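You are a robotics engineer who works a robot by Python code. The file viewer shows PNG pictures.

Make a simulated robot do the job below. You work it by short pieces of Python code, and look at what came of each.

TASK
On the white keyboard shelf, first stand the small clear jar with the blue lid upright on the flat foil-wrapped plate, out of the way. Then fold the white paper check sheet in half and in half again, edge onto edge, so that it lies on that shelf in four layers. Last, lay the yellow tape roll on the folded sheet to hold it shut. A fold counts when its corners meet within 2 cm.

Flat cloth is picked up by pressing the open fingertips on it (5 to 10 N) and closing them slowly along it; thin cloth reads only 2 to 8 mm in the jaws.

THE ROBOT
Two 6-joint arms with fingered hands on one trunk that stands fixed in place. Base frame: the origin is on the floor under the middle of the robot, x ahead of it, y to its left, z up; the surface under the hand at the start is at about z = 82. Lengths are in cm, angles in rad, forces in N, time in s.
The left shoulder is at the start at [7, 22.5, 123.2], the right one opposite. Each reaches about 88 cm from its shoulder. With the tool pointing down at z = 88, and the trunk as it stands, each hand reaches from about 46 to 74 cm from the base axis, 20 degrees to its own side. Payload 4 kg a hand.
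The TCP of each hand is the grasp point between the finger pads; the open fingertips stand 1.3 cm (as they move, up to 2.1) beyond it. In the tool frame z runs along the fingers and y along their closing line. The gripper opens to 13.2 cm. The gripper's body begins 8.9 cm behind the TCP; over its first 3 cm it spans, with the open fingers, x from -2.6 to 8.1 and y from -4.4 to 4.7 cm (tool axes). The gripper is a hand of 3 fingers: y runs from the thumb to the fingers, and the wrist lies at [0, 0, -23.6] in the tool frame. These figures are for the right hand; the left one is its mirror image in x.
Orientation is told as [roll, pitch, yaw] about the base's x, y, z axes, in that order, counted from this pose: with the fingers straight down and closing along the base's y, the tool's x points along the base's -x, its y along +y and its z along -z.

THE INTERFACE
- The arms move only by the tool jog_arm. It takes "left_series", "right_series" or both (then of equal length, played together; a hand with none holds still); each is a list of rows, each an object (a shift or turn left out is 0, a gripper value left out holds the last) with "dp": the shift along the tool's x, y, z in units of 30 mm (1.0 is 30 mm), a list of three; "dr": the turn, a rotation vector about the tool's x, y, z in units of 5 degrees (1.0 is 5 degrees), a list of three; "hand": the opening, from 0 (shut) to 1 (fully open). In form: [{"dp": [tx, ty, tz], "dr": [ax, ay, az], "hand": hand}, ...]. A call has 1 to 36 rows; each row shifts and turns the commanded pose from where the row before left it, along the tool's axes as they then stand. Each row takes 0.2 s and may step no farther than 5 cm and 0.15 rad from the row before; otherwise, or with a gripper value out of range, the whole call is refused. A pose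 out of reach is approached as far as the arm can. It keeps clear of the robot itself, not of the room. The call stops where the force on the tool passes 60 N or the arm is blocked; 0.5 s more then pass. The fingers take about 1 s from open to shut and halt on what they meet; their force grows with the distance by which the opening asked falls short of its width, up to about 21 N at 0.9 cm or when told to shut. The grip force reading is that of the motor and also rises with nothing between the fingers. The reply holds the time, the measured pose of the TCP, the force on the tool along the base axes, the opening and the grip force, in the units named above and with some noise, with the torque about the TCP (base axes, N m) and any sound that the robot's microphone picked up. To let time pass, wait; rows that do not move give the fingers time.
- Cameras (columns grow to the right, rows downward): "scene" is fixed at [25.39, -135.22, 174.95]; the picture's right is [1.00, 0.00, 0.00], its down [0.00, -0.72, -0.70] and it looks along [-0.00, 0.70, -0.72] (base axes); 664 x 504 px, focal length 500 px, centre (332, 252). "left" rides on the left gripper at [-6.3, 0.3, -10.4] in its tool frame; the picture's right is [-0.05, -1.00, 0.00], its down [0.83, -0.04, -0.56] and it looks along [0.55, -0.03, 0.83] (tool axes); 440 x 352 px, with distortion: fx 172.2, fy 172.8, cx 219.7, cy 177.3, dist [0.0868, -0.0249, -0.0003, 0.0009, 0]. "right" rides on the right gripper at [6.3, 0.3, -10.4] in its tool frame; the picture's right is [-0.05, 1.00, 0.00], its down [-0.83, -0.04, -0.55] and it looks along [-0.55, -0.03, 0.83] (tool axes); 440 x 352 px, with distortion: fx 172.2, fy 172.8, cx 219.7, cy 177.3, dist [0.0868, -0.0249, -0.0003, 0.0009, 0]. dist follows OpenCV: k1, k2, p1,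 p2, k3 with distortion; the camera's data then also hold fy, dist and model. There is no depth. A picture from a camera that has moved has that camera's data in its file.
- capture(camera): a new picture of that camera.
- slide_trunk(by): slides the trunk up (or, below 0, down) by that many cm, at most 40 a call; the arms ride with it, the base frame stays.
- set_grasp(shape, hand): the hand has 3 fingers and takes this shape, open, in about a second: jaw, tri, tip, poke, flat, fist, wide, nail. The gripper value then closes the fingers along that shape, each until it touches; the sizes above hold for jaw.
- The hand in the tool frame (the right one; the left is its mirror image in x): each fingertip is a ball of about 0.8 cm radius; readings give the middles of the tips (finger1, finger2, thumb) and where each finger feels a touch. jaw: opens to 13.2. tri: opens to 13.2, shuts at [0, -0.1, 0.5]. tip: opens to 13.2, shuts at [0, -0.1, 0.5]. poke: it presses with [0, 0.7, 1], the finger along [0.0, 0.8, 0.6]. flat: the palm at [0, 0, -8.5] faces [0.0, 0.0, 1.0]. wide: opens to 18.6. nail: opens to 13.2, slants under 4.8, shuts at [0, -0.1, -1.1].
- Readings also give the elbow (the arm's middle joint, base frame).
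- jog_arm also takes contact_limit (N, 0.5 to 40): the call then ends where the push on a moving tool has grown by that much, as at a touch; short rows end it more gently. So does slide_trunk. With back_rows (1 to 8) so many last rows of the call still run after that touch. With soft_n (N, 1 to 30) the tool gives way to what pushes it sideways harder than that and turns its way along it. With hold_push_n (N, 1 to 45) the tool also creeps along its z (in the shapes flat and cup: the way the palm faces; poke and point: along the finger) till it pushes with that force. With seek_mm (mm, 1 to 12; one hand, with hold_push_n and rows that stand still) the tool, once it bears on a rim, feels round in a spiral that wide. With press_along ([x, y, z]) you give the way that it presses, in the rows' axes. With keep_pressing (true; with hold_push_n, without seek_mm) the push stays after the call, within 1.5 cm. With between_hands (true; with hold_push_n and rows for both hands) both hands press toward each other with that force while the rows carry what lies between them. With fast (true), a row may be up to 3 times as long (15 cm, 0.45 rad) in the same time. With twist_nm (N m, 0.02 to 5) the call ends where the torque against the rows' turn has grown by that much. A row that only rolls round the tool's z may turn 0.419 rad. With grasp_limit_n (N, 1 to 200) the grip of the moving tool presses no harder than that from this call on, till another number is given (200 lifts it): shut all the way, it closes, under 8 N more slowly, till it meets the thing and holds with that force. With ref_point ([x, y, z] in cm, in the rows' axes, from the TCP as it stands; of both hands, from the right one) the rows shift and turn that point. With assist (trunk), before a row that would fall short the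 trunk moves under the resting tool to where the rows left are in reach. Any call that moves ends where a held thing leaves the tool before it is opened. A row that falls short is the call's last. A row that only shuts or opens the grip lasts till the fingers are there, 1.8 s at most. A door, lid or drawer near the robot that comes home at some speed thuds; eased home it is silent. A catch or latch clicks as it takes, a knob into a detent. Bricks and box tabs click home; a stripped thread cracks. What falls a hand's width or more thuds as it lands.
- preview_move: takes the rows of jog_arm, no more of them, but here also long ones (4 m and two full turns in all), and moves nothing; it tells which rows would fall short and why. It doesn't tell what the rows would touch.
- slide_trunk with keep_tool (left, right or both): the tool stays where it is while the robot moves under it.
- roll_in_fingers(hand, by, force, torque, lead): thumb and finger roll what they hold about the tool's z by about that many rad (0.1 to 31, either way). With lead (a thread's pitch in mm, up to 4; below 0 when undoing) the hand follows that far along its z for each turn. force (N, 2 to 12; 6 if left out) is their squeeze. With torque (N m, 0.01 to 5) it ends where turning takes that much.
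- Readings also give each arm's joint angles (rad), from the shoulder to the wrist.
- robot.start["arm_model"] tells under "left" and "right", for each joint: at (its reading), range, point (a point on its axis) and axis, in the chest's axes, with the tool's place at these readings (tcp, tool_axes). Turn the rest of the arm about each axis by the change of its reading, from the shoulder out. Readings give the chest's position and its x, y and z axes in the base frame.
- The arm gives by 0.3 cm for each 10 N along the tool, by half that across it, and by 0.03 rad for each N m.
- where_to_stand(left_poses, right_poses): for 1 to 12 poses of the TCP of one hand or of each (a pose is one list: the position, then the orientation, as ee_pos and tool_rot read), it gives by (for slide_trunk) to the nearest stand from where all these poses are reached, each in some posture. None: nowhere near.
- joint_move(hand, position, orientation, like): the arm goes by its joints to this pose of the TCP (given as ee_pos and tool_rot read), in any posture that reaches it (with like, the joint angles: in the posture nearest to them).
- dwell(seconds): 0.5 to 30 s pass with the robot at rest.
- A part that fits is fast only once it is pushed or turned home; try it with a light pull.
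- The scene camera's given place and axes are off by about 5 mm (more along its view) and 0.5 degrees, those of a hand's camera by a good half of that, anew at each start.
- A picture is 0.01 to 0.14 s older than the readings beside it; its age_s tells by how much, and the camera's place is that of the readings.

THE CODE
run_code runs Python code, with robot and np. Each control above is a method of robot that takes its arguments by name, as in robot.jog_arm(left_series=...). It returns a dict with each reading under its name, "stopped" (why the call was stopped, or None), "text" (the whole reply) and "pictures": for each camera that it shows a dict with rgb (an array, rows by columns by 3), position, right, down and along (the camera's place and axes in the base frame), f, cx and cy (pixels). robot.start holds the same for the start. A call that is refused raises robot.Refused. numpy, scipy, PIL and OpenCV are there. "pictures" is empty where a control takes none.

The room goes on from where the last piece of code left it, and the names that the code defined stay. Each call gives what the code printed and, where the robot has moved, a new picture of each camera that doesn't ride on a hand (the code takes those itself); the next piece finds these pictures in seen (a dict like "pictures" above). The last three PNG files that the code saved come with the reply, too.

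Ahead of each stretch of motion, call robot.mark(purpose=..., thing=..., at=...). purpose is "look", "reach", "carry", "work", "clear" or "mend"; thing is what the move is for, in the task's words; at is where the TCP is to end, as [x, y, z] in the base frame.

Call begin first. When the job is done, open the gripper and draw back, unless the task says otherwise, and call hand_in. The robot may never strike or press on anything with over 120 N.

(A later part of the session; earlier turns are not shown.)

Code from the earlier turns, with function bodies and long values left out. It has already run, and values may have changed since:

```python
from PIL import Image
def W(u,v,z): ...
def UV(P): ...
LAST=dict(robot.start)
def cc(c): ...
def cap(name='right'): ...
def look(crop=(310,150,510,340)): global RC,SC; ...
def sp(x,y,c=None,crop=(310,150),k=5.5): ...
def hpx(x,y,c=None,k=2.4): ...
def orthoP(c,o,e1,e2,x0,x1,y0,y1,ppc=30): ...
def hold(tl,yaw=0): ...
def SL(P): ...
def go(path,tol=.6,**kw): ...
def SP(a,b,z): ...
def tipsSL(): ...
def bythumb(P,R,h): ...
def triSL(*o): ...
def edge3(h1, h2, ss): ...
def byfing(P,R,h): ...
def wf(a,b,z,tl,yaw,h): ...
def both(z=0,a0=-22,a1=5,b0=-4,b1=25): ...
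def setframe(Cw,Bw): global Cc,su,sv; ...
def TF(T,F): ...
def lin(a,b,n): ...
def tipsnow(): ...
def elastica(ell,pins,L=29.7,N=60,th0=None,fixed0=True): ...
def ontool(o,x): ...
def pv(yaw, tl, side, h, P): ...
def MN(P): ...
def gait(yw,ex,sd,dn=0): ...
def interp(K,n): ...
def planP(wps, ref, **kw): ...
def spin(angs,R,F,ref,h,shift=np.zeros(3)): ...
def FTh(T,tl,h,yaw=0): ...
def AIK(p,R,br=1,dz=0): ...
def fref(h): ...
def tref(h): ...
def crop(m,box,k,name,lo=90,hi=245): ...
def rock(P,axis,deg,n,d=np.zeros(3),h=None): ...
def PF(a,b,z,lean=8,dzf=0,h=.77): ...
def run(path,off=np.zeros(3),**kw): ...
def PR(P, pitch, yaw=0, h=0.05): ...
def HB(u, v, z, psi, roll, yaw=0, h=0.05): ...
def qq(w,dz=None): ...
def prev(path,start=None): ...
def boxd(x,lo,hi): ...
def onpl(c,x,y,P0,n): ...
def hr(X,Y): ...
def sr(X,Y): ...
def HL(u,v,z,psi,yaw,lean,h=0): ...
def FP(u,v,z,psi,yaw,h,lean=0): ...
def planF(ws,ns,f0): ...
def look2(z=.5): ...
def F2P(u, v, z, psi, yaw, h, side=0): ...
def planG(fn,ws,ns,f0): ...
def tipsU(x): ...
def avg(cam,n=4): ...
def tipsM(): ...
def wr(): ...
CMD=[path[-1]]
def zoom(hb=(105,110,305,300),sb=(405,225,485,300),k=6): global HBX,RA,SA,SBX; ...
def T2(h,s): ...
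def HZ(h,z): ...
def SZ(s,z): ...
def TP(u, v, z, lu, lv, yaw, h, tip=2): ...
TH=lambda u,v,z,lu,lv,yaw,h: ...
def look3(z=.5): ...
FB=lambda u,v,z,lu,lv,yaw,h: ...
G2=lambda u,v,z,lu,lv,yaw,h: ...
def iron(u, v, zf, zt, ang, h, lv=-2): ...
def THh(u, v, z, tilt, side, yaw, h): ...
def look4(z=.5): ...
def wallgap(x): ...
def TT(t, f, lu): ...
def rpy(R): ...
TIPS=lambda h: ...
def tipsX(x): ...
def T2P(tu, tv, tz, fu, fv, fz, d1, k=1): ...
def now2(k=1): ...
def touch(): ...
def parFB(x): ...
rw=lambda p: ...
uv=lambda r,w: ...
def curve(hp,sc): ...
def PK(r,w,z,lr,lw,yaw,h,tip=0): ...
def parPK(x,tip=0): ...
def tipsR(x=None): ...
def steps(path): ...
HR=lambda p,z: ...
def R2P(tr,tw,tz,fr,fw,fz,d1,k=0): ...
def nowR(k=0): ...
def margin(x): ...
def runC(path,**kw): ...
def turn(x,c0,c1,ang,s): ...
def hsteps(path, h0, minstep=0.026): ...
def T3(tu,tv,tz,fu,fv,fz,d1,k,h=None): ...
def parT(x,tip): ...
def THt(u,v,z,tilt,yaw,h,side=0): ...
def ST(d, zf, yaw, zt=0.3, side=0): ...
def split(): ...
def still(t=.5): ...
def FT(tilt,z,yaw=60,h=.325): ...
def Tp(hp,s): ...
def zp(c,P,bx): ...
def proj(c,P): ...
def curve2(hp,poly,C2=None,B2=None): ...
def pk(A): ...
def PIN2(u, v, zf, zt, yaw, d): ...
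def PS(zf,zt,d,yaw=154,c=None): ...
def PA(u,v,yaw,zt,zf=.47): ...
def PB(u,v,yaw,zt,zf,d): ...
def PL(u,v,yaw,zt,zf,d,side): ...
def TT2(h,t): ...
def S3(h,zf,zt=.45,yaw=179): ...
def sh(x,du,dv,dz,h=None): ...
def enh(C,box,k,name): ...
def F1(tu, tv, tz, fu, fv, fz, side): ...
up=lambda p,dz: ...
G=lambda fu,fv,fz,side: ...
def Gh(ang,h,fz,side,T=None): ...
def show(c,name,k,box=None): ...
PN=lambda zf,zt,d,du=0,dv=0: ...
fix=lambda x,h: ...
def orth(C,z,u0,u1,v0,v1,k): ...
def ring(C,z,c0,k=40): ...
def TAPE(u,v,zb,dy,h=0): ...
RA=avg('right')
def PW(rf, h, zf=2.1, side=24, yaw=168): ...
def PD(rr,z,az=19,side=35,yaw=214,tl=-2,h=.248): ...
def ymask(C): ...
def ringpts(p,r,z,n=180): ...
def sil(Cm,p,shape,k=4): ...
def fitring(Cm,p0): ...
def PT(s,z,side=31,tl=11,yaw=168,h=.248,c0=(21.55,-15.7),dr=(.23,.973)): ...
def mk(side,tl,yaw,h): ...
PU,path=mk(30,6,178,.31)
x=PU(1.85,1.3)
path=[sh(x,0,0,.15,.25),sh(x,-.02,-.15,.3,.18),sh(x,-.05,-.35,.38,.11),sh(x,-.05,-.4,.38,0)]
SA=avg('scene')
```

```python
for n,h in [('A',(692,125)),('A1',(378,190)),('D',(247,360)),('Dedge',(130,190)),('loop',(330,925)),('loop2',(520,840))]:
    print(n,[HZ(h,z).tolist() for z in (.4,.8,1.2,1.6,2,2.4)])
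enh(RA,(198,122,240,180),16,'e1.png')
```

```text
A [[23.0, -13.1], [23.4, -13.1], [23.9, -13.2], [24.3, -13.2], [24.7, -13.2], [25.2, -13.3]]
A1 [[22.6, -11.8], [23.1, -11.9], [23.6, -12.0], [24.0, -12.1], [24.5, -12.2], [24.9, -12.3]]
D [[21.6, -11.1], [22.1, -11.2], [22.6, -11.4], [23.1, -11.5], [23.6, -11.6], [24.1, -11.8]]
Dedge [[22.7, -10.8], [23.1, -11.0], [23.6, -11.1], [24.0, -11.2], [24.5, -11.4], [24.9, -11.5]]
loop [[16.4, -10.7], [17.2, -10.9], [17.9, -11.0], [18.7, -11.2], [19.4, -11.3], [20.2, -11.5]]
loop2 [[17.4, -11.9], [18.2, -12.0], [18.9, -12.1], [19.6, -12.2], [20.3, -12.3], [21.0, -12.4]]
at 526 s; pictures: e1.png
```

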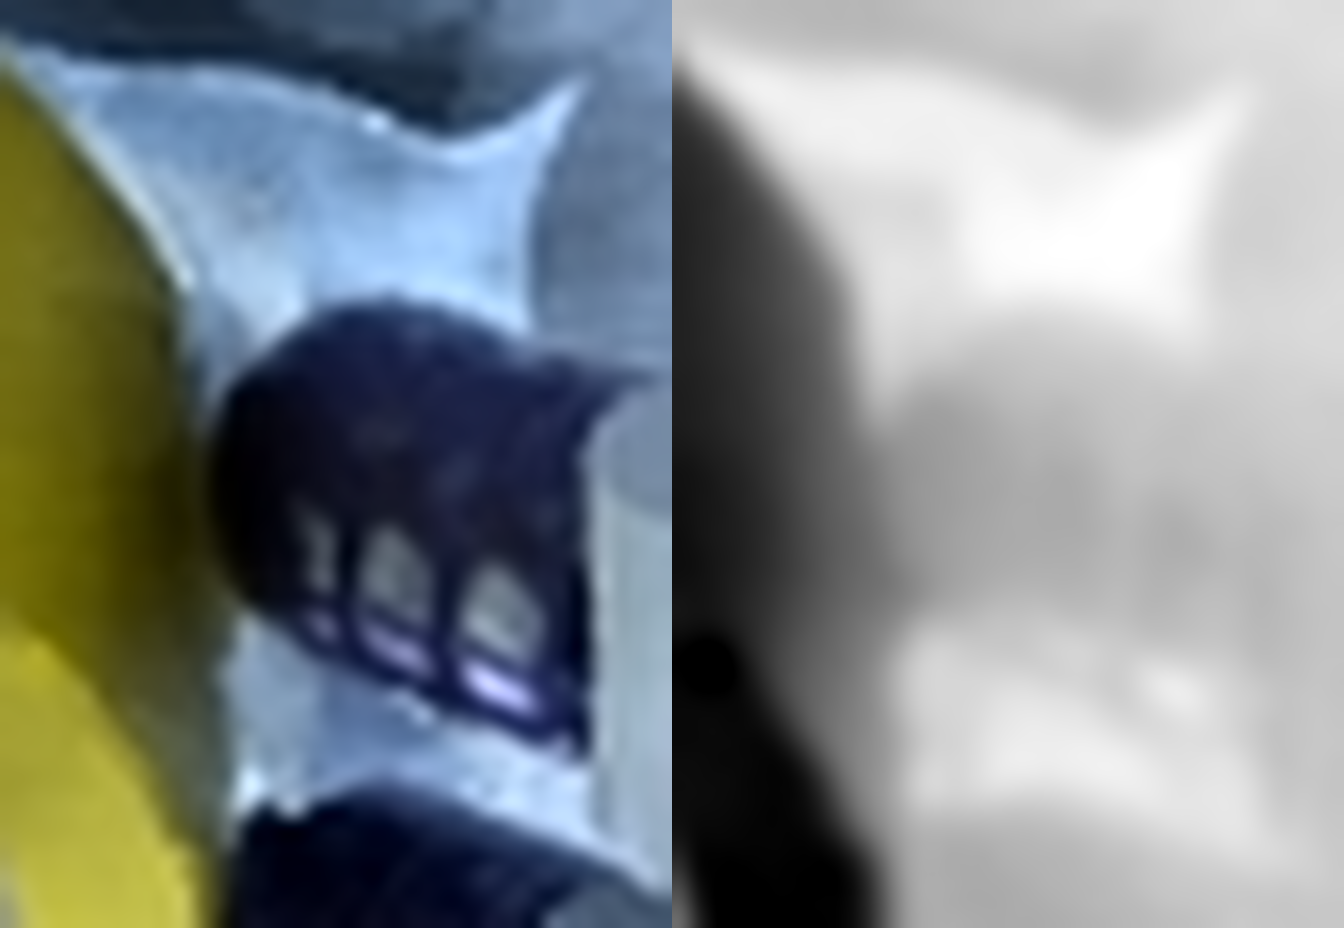

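```python
x=CMD[0]
path=[sh(x,0,0,-.15,0),sh(x,0,-.2,-.15,.3),sh(x,0,-.6,0,.3),sh(x,0,-.8,.4,.3),sh(x,0,-.9,.8,.3)]
print([wallgap(fix(q,.53)) for q in path],[margin(q)[0] for q in path])
robot.mark(purpose='clear',thing='yellow tape roll',at=path[-1][0].tolist())
r=runC(path)
still(.5)
look()
zoom((170,105,260,195),(420,232,470,277),11);crop(RA['m'],(170,105,260,195),11,'c1.png',50,240);Image.open('r1.png').save('r1b.png')
print(fitring(RA,np.array([21.4,-6.4,1.2,0,0])))
```

```text
[2.64, 2.44, 2.04, 1.84, 1.74] [0.23, 0.22, 0.22, 0.22, 0.22]
t 527.8 stop None w 3.97 gf 0.1 q [1.798, 0.351, 0.0, 0.904, 2.644, 1.265, -2.402]
[[21.98, -15.3, 2.58], [19.9, -15.28, 3.78], [21.26, -9.69, 3.8]] ('F uvz', array([ 0.6, -1.1,  0.3]), 'M uvz', array([ 0.01,  0.03, -0.03])) mean None touch None
t 528.3 w 3.97 [[1.24, 2.77, 0.48], [-1.16, 2.76, 0.47], [-0.01, -2.88, 0.45]]
[[22.19, -15.38, 2.62], [20.11, -15.37, 3.83], [21.46, -9.78, 3.86]] ('F uvz', array([-0.1, -0.3, -0.2]), 'M uvz', array([-0.01,  0.01, -0.05])) fingers 0.2 thumb -0.3
(array([21.76, -6.79,  0.97,  5.67,  0.08]), 318)
at 528 s; pictures: scene, c2.png, c1.png, r1b.png
```

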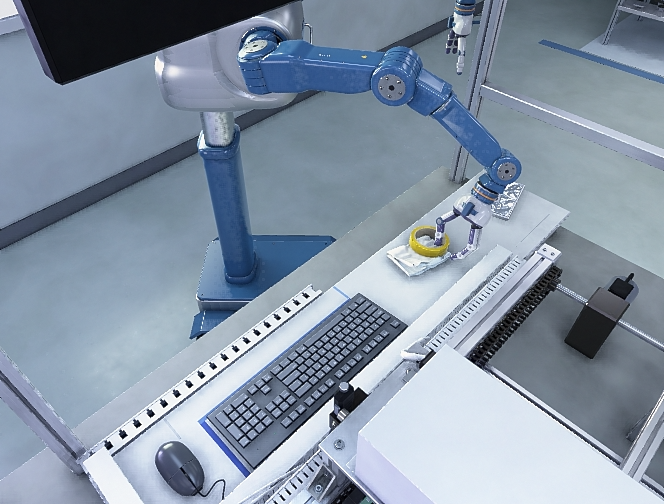

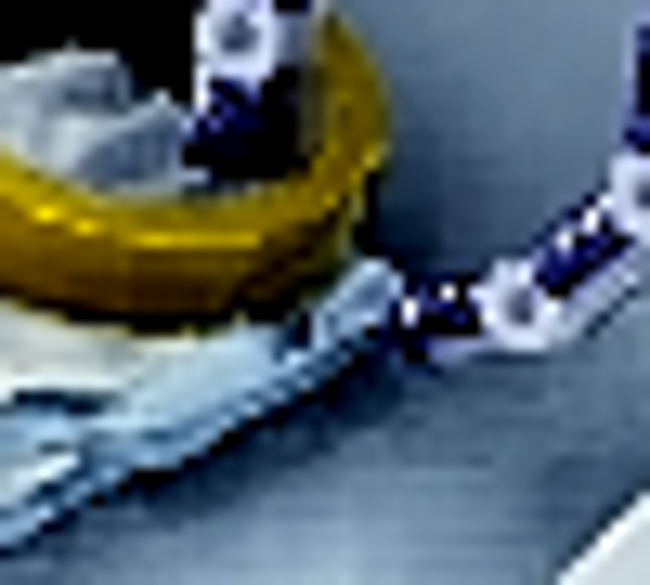

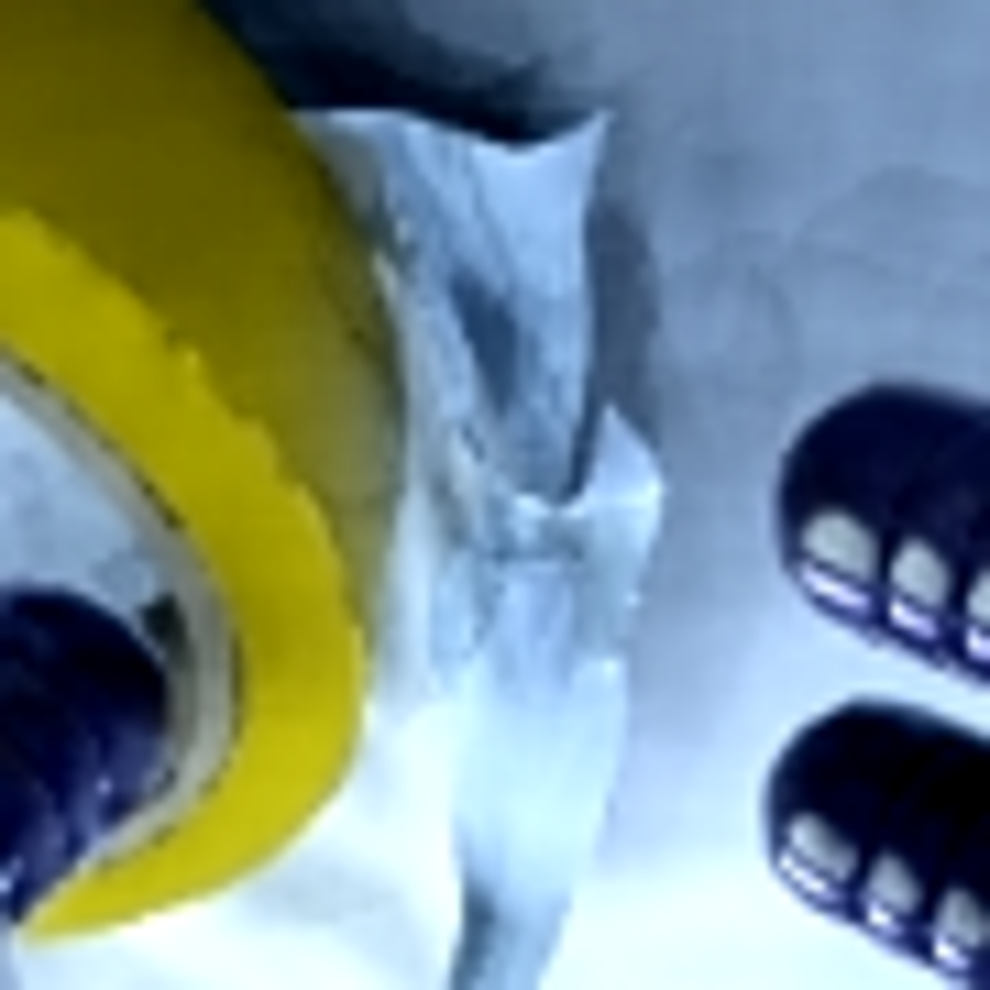

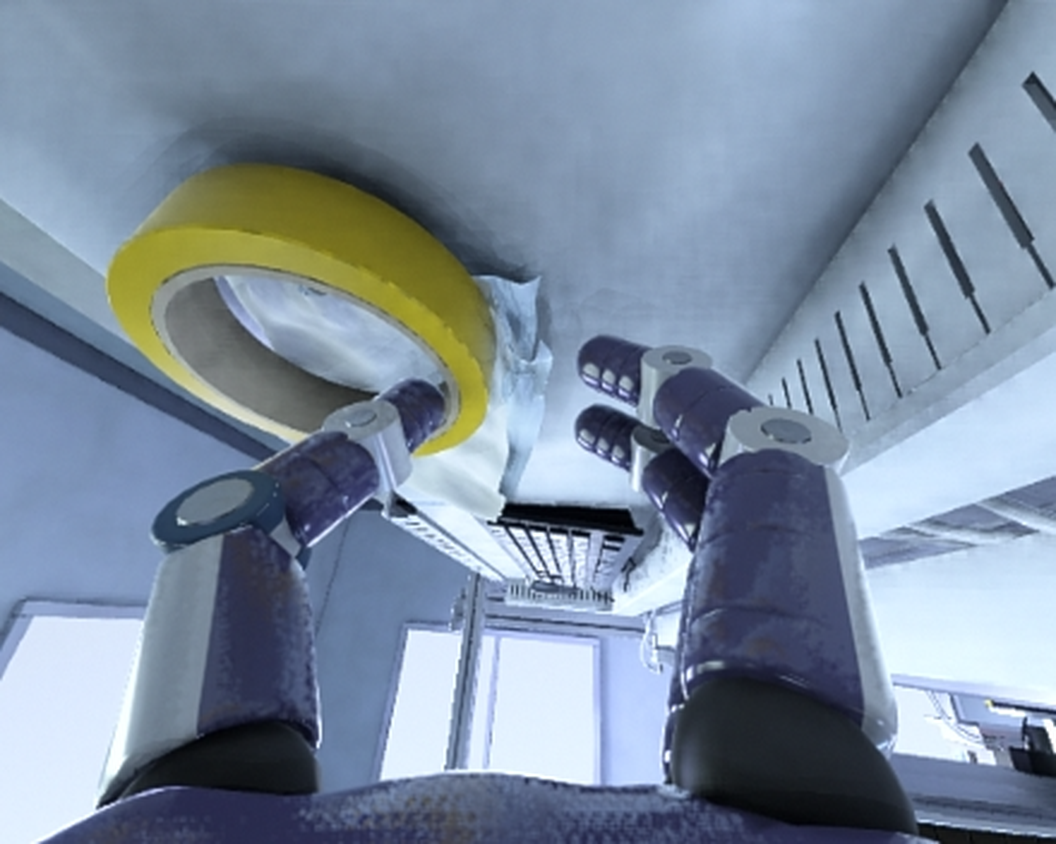

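```python
RAs,HBXs=RA,(196,110,16)
crop(RA['m'],(196,110,240,172),16,'c2.png',60,245);enh(RA,(196,110,236,168),16,'e1.png')
p=np.array(parFB(CMD[0]));print(p.round(2))
w1=up(p,2.4);w2=np.array([22.3,-10.6,7.0,8,3,105,.55])
path=planG(FB,[w1,w2],[3,11],p)
for x in path: print(tipsX(x).round(1).tolist(),margin(x)[0],wallgap(x))
print(steps(path))
```

```text
[ 21.3  -12.43   3.82  29.77  -7.04 178.     0.3 ]
[[21.9, -15.1, 3.5], [19.8, -15.1, 4.7], [21.3, -9.5, 4.8]] 0.23 3.48
[[21.9, -15.1, 4.4], [19.8, -15.1, 5.6], [21.3, -9.5, 5.7]] 0.24 3.48
[[21.9, -15.1, 4.9], [19.8, -15.1, 6.1], [21.3, -9.5, 6.1]] 0.24 3.48
[[21.9, -15.1, 5.1], [19.8, -15.1, 6.3], [21.3, -9.5, 6.3]] 0.24 5.03
[[21.9, -15.2, 5.2], [19.7, -15.1, 6.4], [21.4, -9.4, 6.3]] 0.25 4.99
[[21.8, -15.2, 5.5], [19.6, -15.0, 6.6], [21.7, -9.2, 6.3]] 0.25 4.93
[[21.6, -15.3, 5.7], [19.5, -14.8, 6.8], [22.0, -9.0, 6.3]] 0.26 4.88
[[21.4, -15.3, 6.0], [19.3, -14.6, 7.0], [22.4, -8.9, 6.2]] 0.27 4.85
[[21.1, -15.3, 6.3], [19.0, -14.3, 7.2], [22.9, -8.7, 6.1]] 0.28 11.42
[[20.6, -15.2, 6.6], [18.8, -13.9, 7.3], [23.5, -8.6, 6.0]] 0.3 11.53
[[20.1, -14.9, 6.9], [18.4, -13.3, 7.4], [24.2, -8.6, 5.8]] 0.32 11.54
[[19.6, -14.5, 7.1], [18.1, -12.6, 7.4], [25.0, -8.7, 5.8]] 0.35 11.43
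[[18.9, -13.8, 7.2], [17.8, -11.7, 7.4], [25.8, -9.0, 5.8]] 0.39 11.16
[[18.3, -12.9, 7.2], [17.7, -10.6, 7.1], [26.6, -9.5, 5.9]] 0.45 10.71
0.214
at 528 s; pictures: c2.png, e1.png
```

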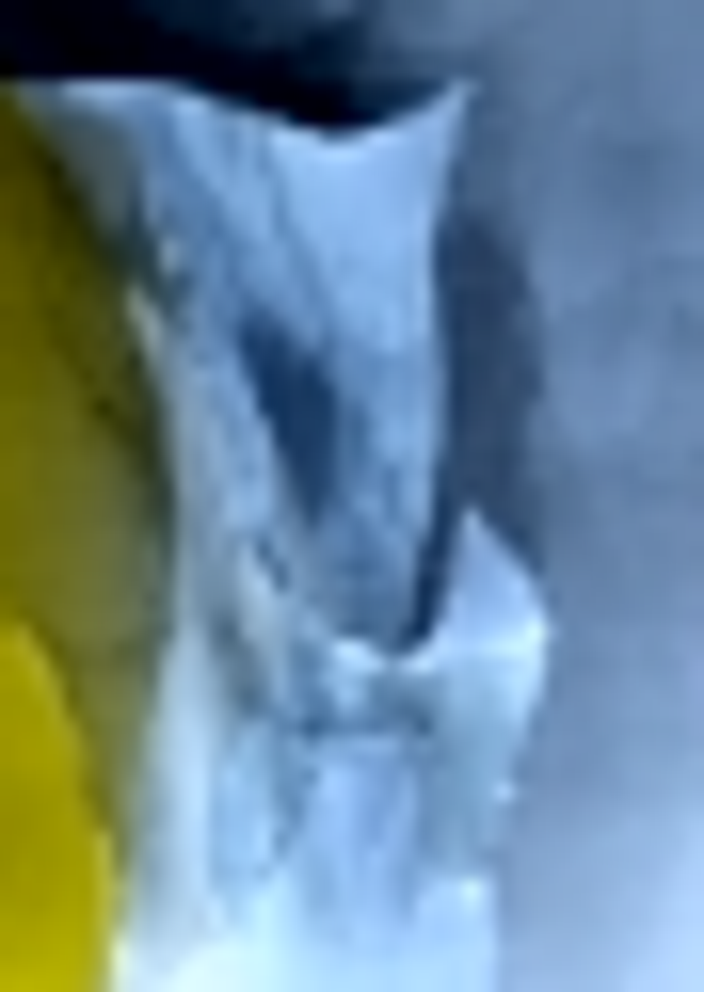

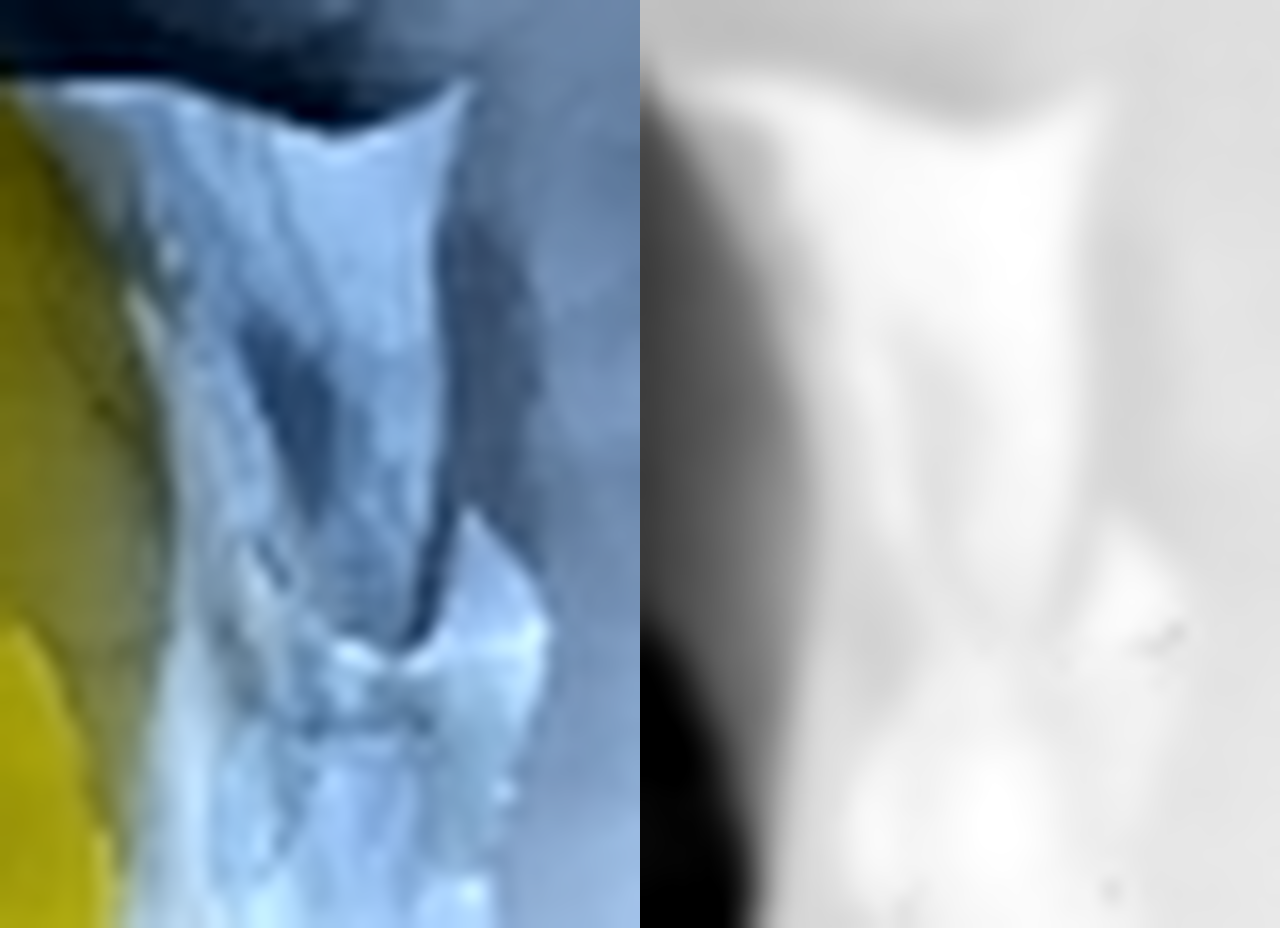

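```python
w15=(w1+w2)/2;w15[2]=6.9
path=planG(FB,[w1,w15,w2],[3,6,6],p);print(steps(path))
robot.mark(purpose='clear',thing='yellow tape roll',at=path[-1][0].tolist())
r=runC(path)
look()
RA=avg('right');SA=avg('scene')
q=proj(RA,W(22.5,-12.6,83.4));print(q)
x0_,y0_=int(q[0])-32,int(q[1])-25;HBX=(x0_,y0_,15);crop(RA['m'],(x0_,y0_,x0_+70,y0_+50),15,'c1.png',100,255);enh(RA,(x0_+8,y0_+5,x0_+58,y0_+45),15,'e1.png');Image.open('r1.png').save('r1b.png')
```

```text
0.148
t 531.6 stop None w 7.15 gf 0.0 q [2.236, 0.564, 0.0, 1.518, 2.416, 0.752, -0.941]
[[18.32, -12.86, 7.33], [17.66, -10.53, 7.3], [26.53, -9.45, 6.1]] ('F uvz', array([-0.4,  0.4,  0.1]), 'M uvz', array([0.02, 0.01, 0.01])) mean None touch None
[208.44 120.56]
at 532 s; pictures: scene, c1.png, e1.png, r1b.png
```

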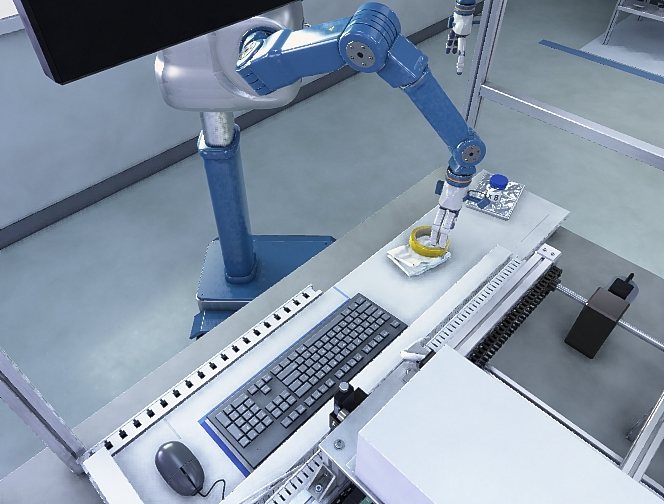

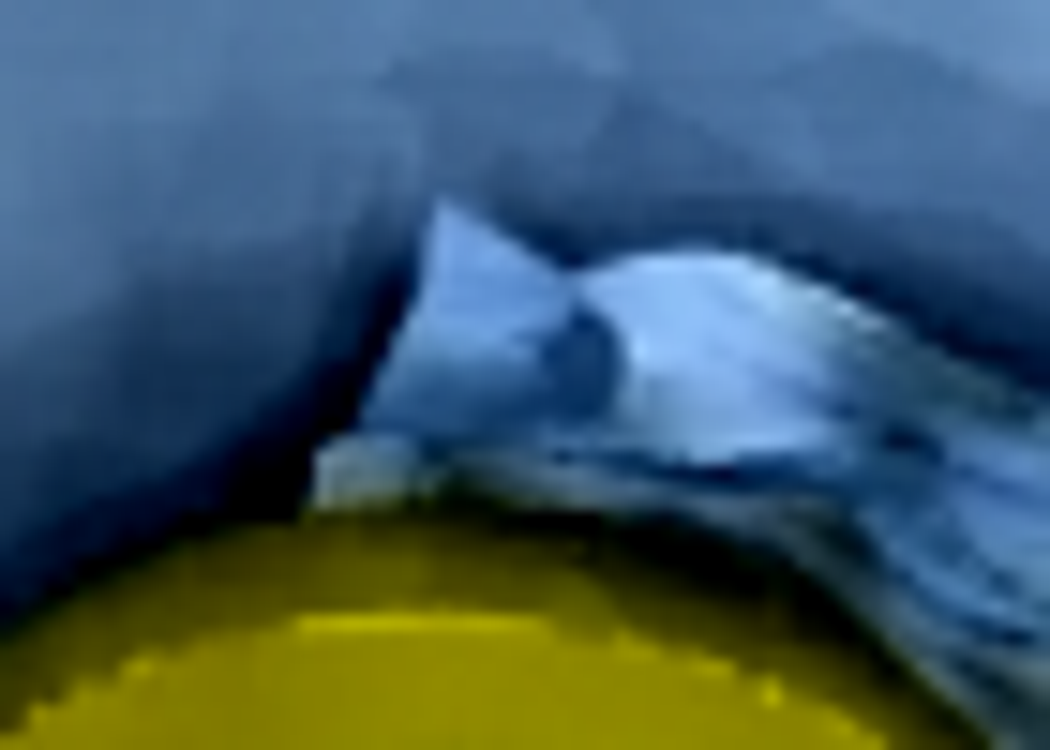

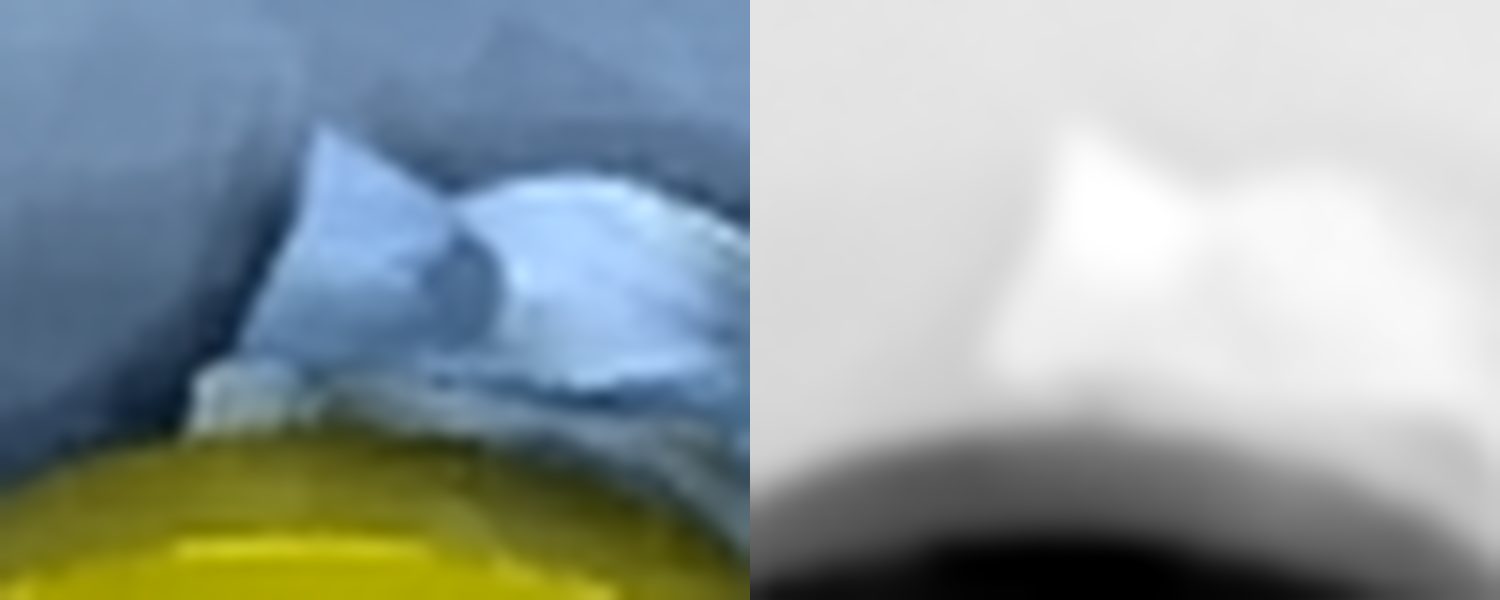

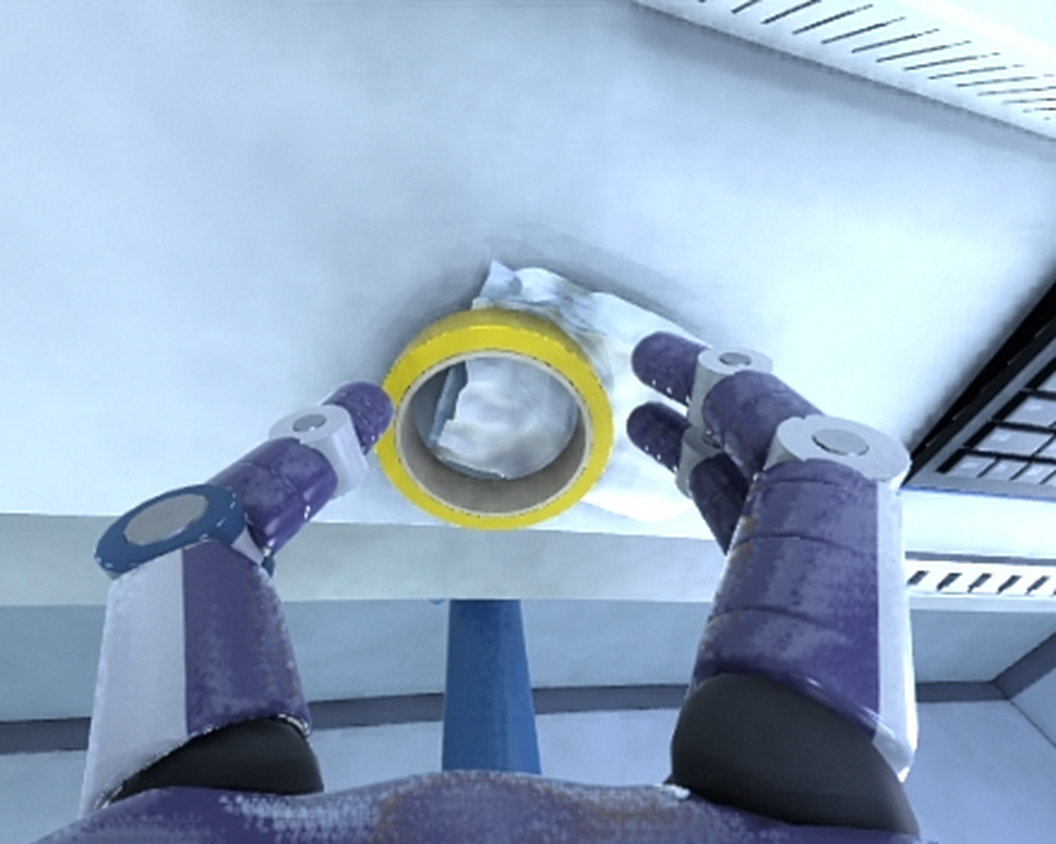

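```python
RAtop,HBXtop=RAs,HBXs
P={}
for n,h,t in [('A',(443,200),(470,82)),('Dp',(575,280),(472,510)),('n',(710,252),(548,630)),('A1',(322,445),(130,115)),('crest',(615,420),(350,655))]:
    P[n]=TT2(h,t);print(n,P[n])
for h in [(440,460),(420,490),(500,455),(600,475),(700,500)]:
    print(h,[HZ(h,z).tolist() for z in (.8,1.3,1.8,2.3)])
    print(curve2([h],[(130,285),(175,350),(200,450),(235,540),(255,620),(215,720)]).round(2),curve2([h],[(165,235),(215,310),(260,430),(300,560),(350,655)]).round(2))
print(fitring(RA,np.array([21.7,-6.8,1.0,5,0])))
Image.fromarray(np.hstack([orth(RA,1.1,20,25,-14.5,-10,150),orth(RAs,1.1,20,25,-14.5,-10,150)])).save('o2.png')
```

```text
A ([22.85, -13.39, -0.03], 0.01)
Dp ([22.21, -13.47, 1.89], 0.01)
n ([21.47, -13.78, 2.03], 0.01)
A1 ([23.48, -11.98, 0.75], 0.02)
crest ([21.93, -12.89, 2.49], 0.04)
(440, 460) [[22.7, -12.0], [22.8, -12.1], [22.8, -12.3], [22.9, -12.4]]
[[ 22.83 -12.26   1.8    0.  ]] [[ 22.71 -11.99   0.71   0.01]]
(420, 490) [[22.8, -11.8], [22.9, -11.9], [22.9, -12.1], [23.0, -12.2]]
[[ 22.85 -11.9    1.13   0.02]] [[ 22.82 -11.93   0.84   0.12]]
(500, 455) [[22.3, -12.1], [22.4, -12.2], [22.5, -12.4], [22.5, -12.5]]
[[ 22.56 -12.54   2.5    0.  ]] [[ 22.3  -12.03   0.56   0.  ]]
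(600, 475) [[21.7, -12.1], [21.7, -12.2], [21.8, -12.3], [21.9, -12.5]]
[[ 21.91 -12.47   2.28   0.  ]] [[ 21.51 -11.84  -0.13   0.  ]]
(700, 500) [[21.0, -12.0], [21.1, -12.2], [21.2, -12.3], [21.3, -12.4]]
[[ 21.09 -12.18   1.39   0.  ]] [[ 20.59 -11.55  -0.99   0.  ]]
(array([21.71, -6.77,  0.91,  5.83,  1.39]), 132)
at 532 s; pictures: o2.png
```

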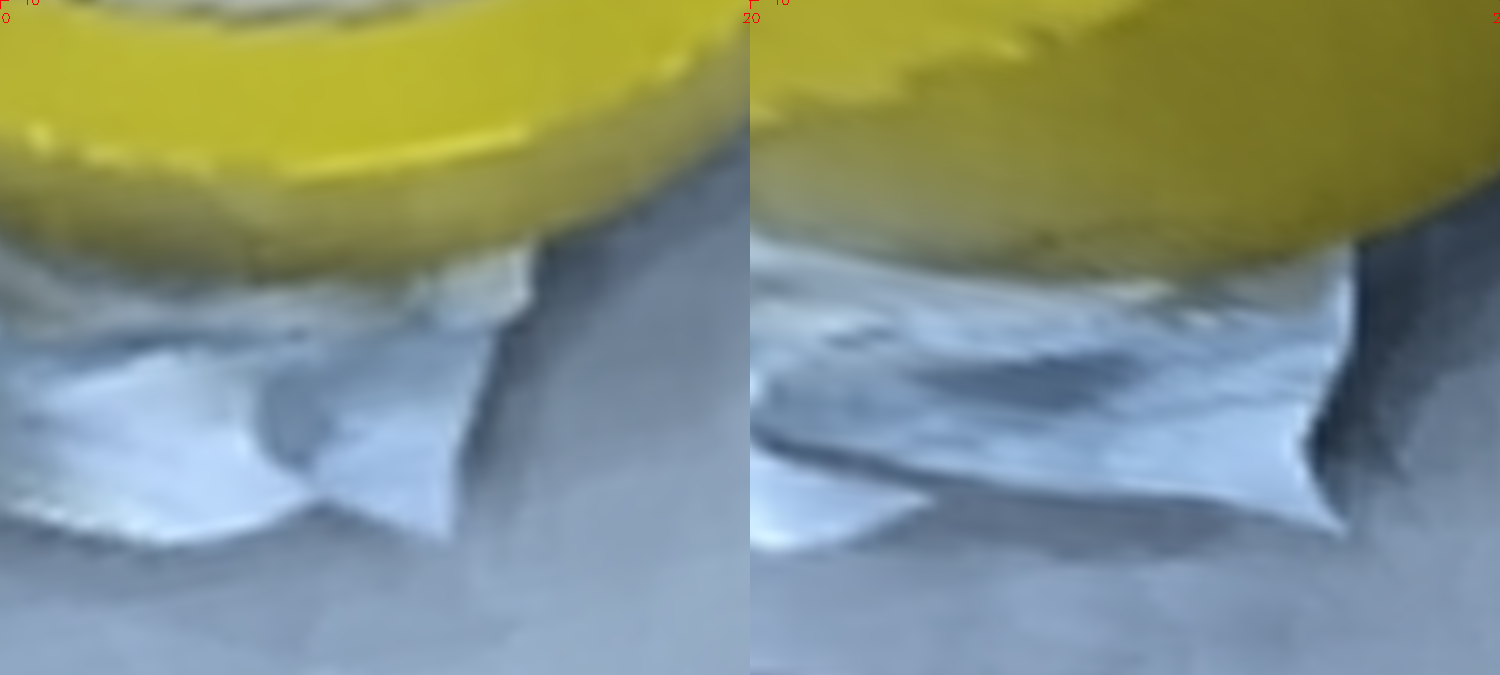

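```python
import inspect
look()
zoom((130,90,330,290),(405,225,485,300),5)
print(parFB(CMD[0]), tipsM())
```

```text
(np.float64(22.3), np.float64(-10.6), np.float64(7.0), np.float64(8.000000008717972), np.float64(3.000000003238815), np.float64(105.0000000000734), np.float64(0.5499999999999999)) [[18.32, -12.86, 7.33], [17.66, -10.53, 7.3], [26.53, -9.45, 6.1]]
at 532 s; pictures: s.png, c1.png, c2.png
```

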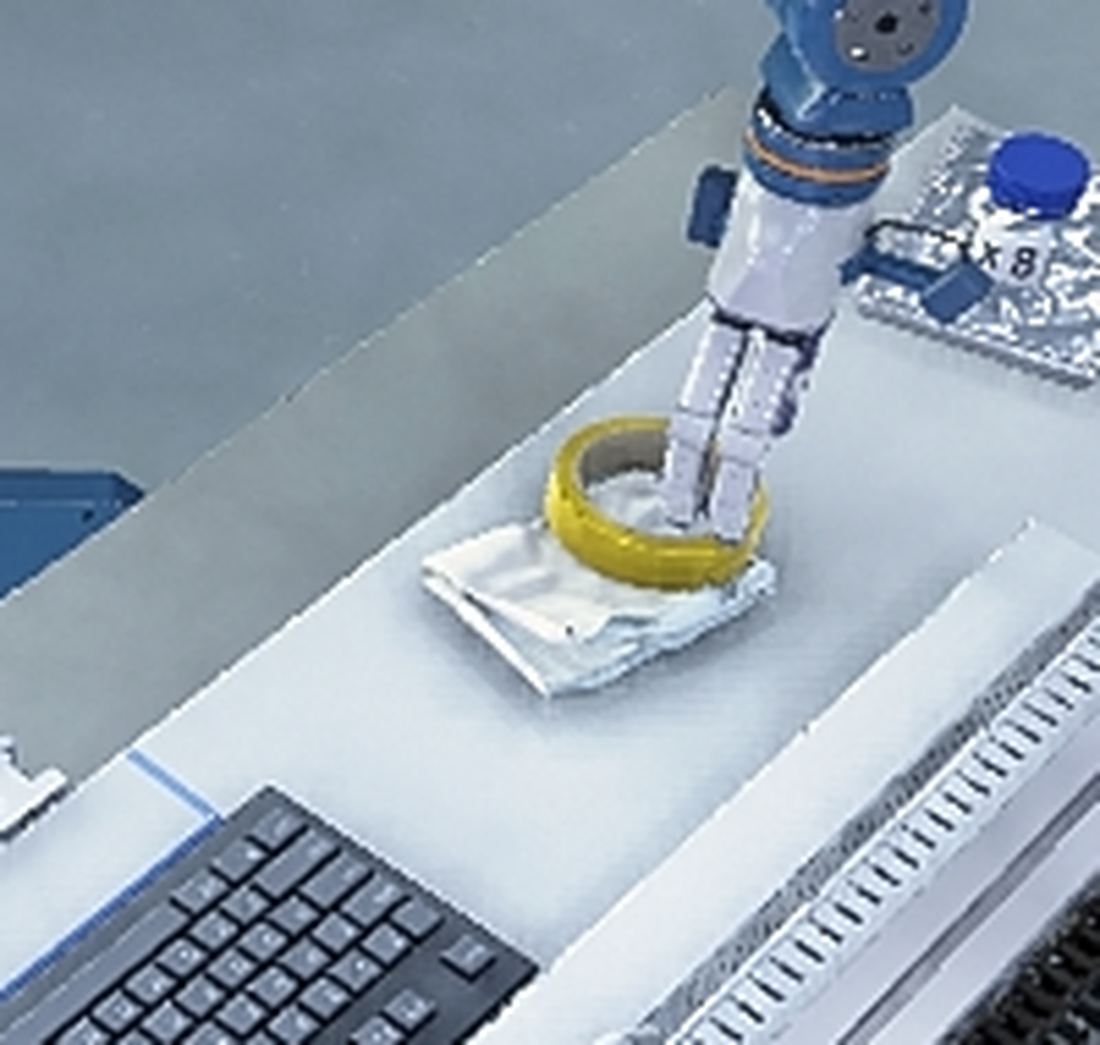

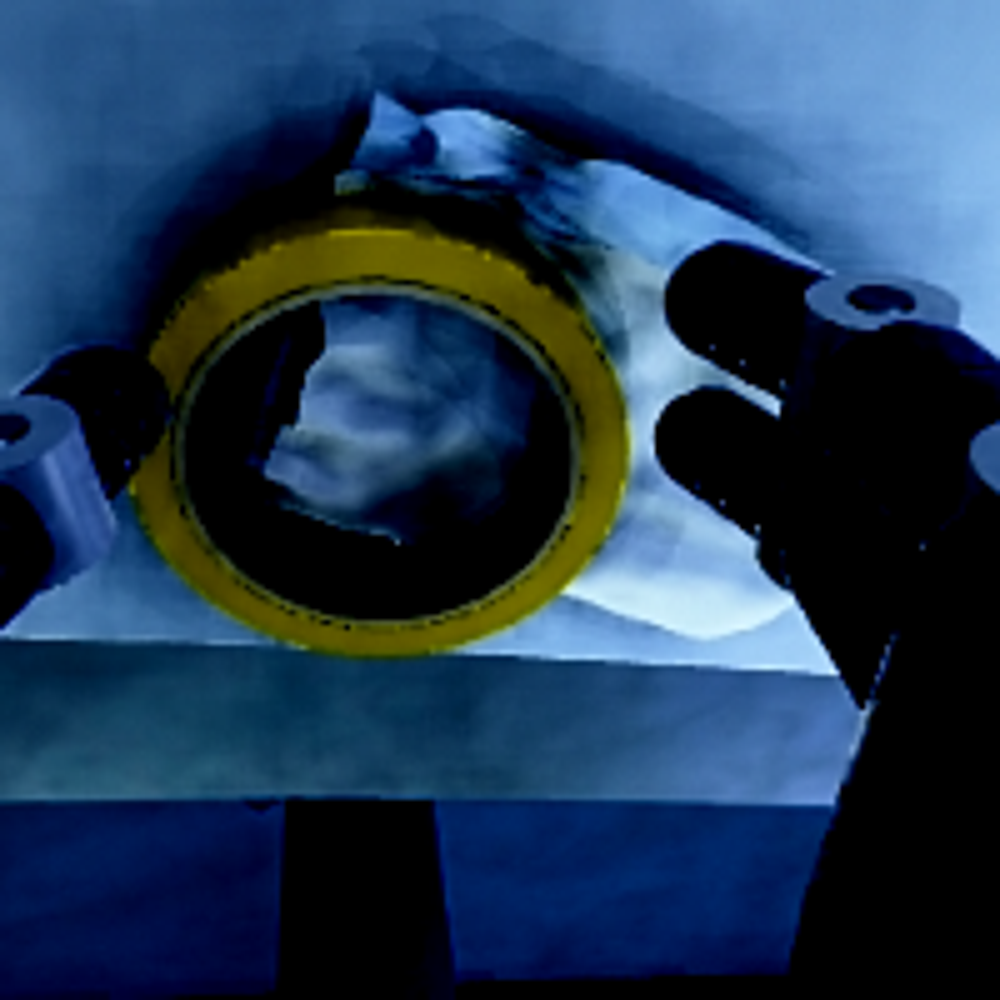

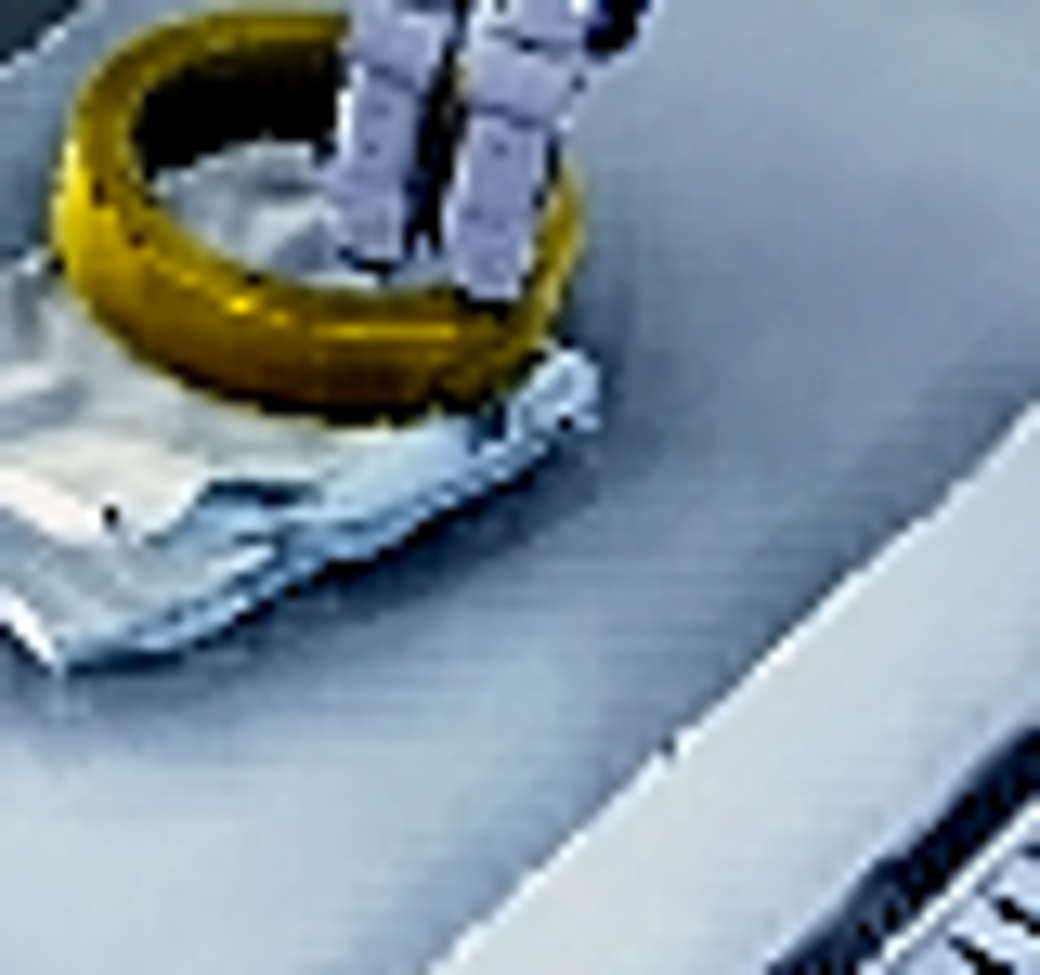

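```python
for k,v in list(globals().items()):
    if isinstance(v,dict) and 'position' in v and ('m' in v or 'rgb' in v):
        P=UV(np.array(v['position']))-[0,0,82.15]
        print(k,P.round(1),'m' in v)
```

```text
S [-61.2 -54.1  92.8] False
L0 [83.6 24.6 32.1] False
R1 [16.3  2.9 18.1] False
R2 [16.9  1.1 11. ] False
R3 [48.   0.9 14.2] False
R4 [ 9.6 -3.2 13.5] False
S1 [-61.2 -54.1  92.8] False
R5 [ 9.2  1.3 11.7] False
R6 [ 7.7  8.6 12.1] False
R7 [-6.2 13.   8.5] False
S2 [-61.2 -54.1  92.8] False
R8 [-5.7 10.7  7. ] False
RC [ 24.6 -16.6  17.8] False
SC [-61.4 -54.   92.8] False
SC2 [-61.4 -54.   92.8] False
RA [ 24.6 -16.6  17.8] True
SA [-61.4 -54.   92.8] True
RB [ 12.2 -10.1  20.9] True
SAprev [-61.4 -54.   92.8] True
RAprev [ 11.1 -10.   17.2] True
RAtop [ 32.4 -14.9   9.7] True
SAtop [-61.4 -54.   92.8] True
RAside [ 34.5 -16.4  13.6] True
RAs2 [ 31.3 -15.3  10.2] True
RAs [ 32.4 -14.9   9.7] True
at 532 s; pictures: none, as the robot has not moved
```

```python
print(HBXtop)
crop(RAtop['m'],(HBXtop[0],HBXtop[1],HBXtop[0]+1000//HBXtop[2],HBXtop[1]+900//HBXtop[2]),HBXtop[2],'a.png',90,255)
enh(RA,(185,100,245,140),14,'b.png')
crop(RAtop['m'],(0,0,440,352),2,'c.png',40,255)
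```

```text
(196, 110, 16)
at 532 s; pictures: a.png, b.png, c.png
```

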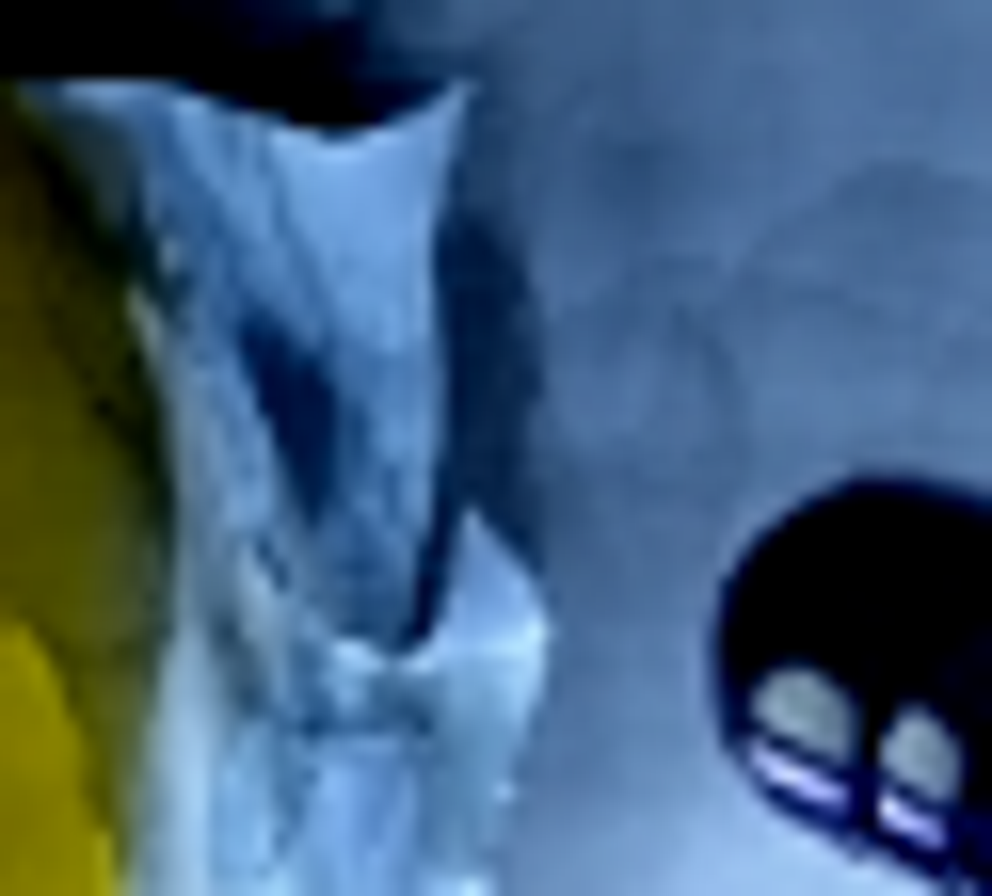

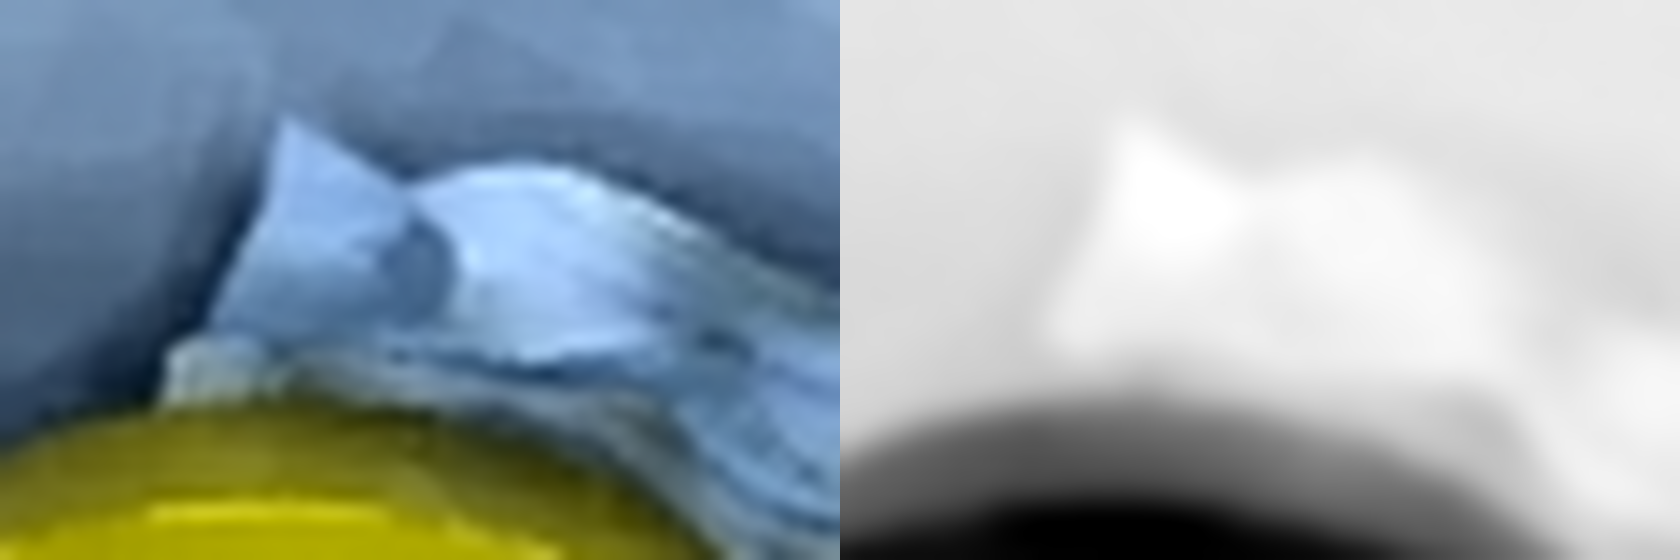

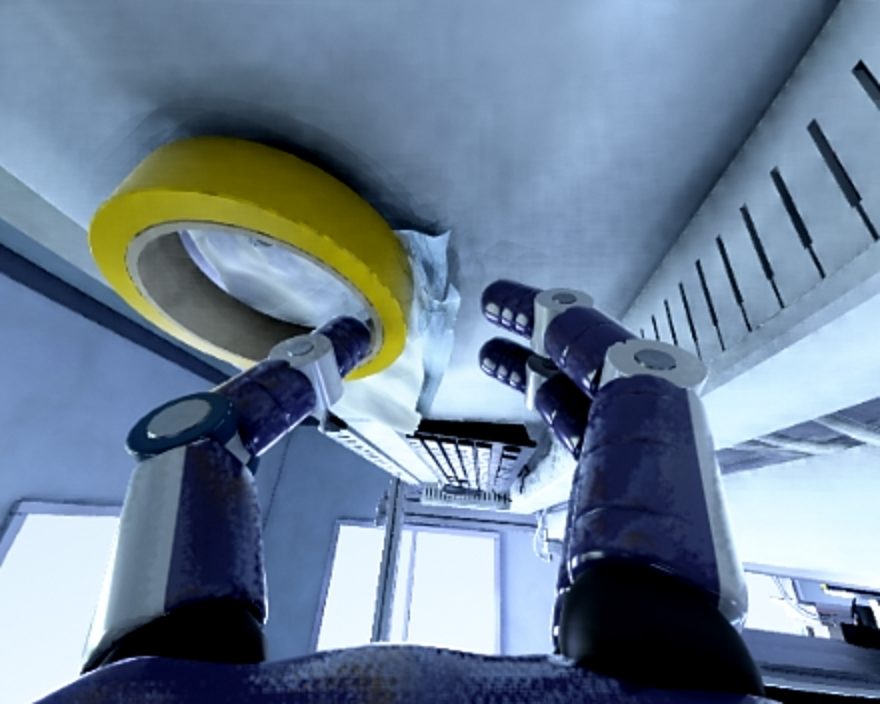

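```python
crop(RA['m'],(230,110,340,230),8,'a.png',60,255)
crop(RAtop['m'],(150,160,240,230),12,'b.png',110,255)
crop(SA['m'],(378,235,458,285),13,'c.png',120,255)
```

```text
at 532 s; pictures: a.png, b.png, c.png
```

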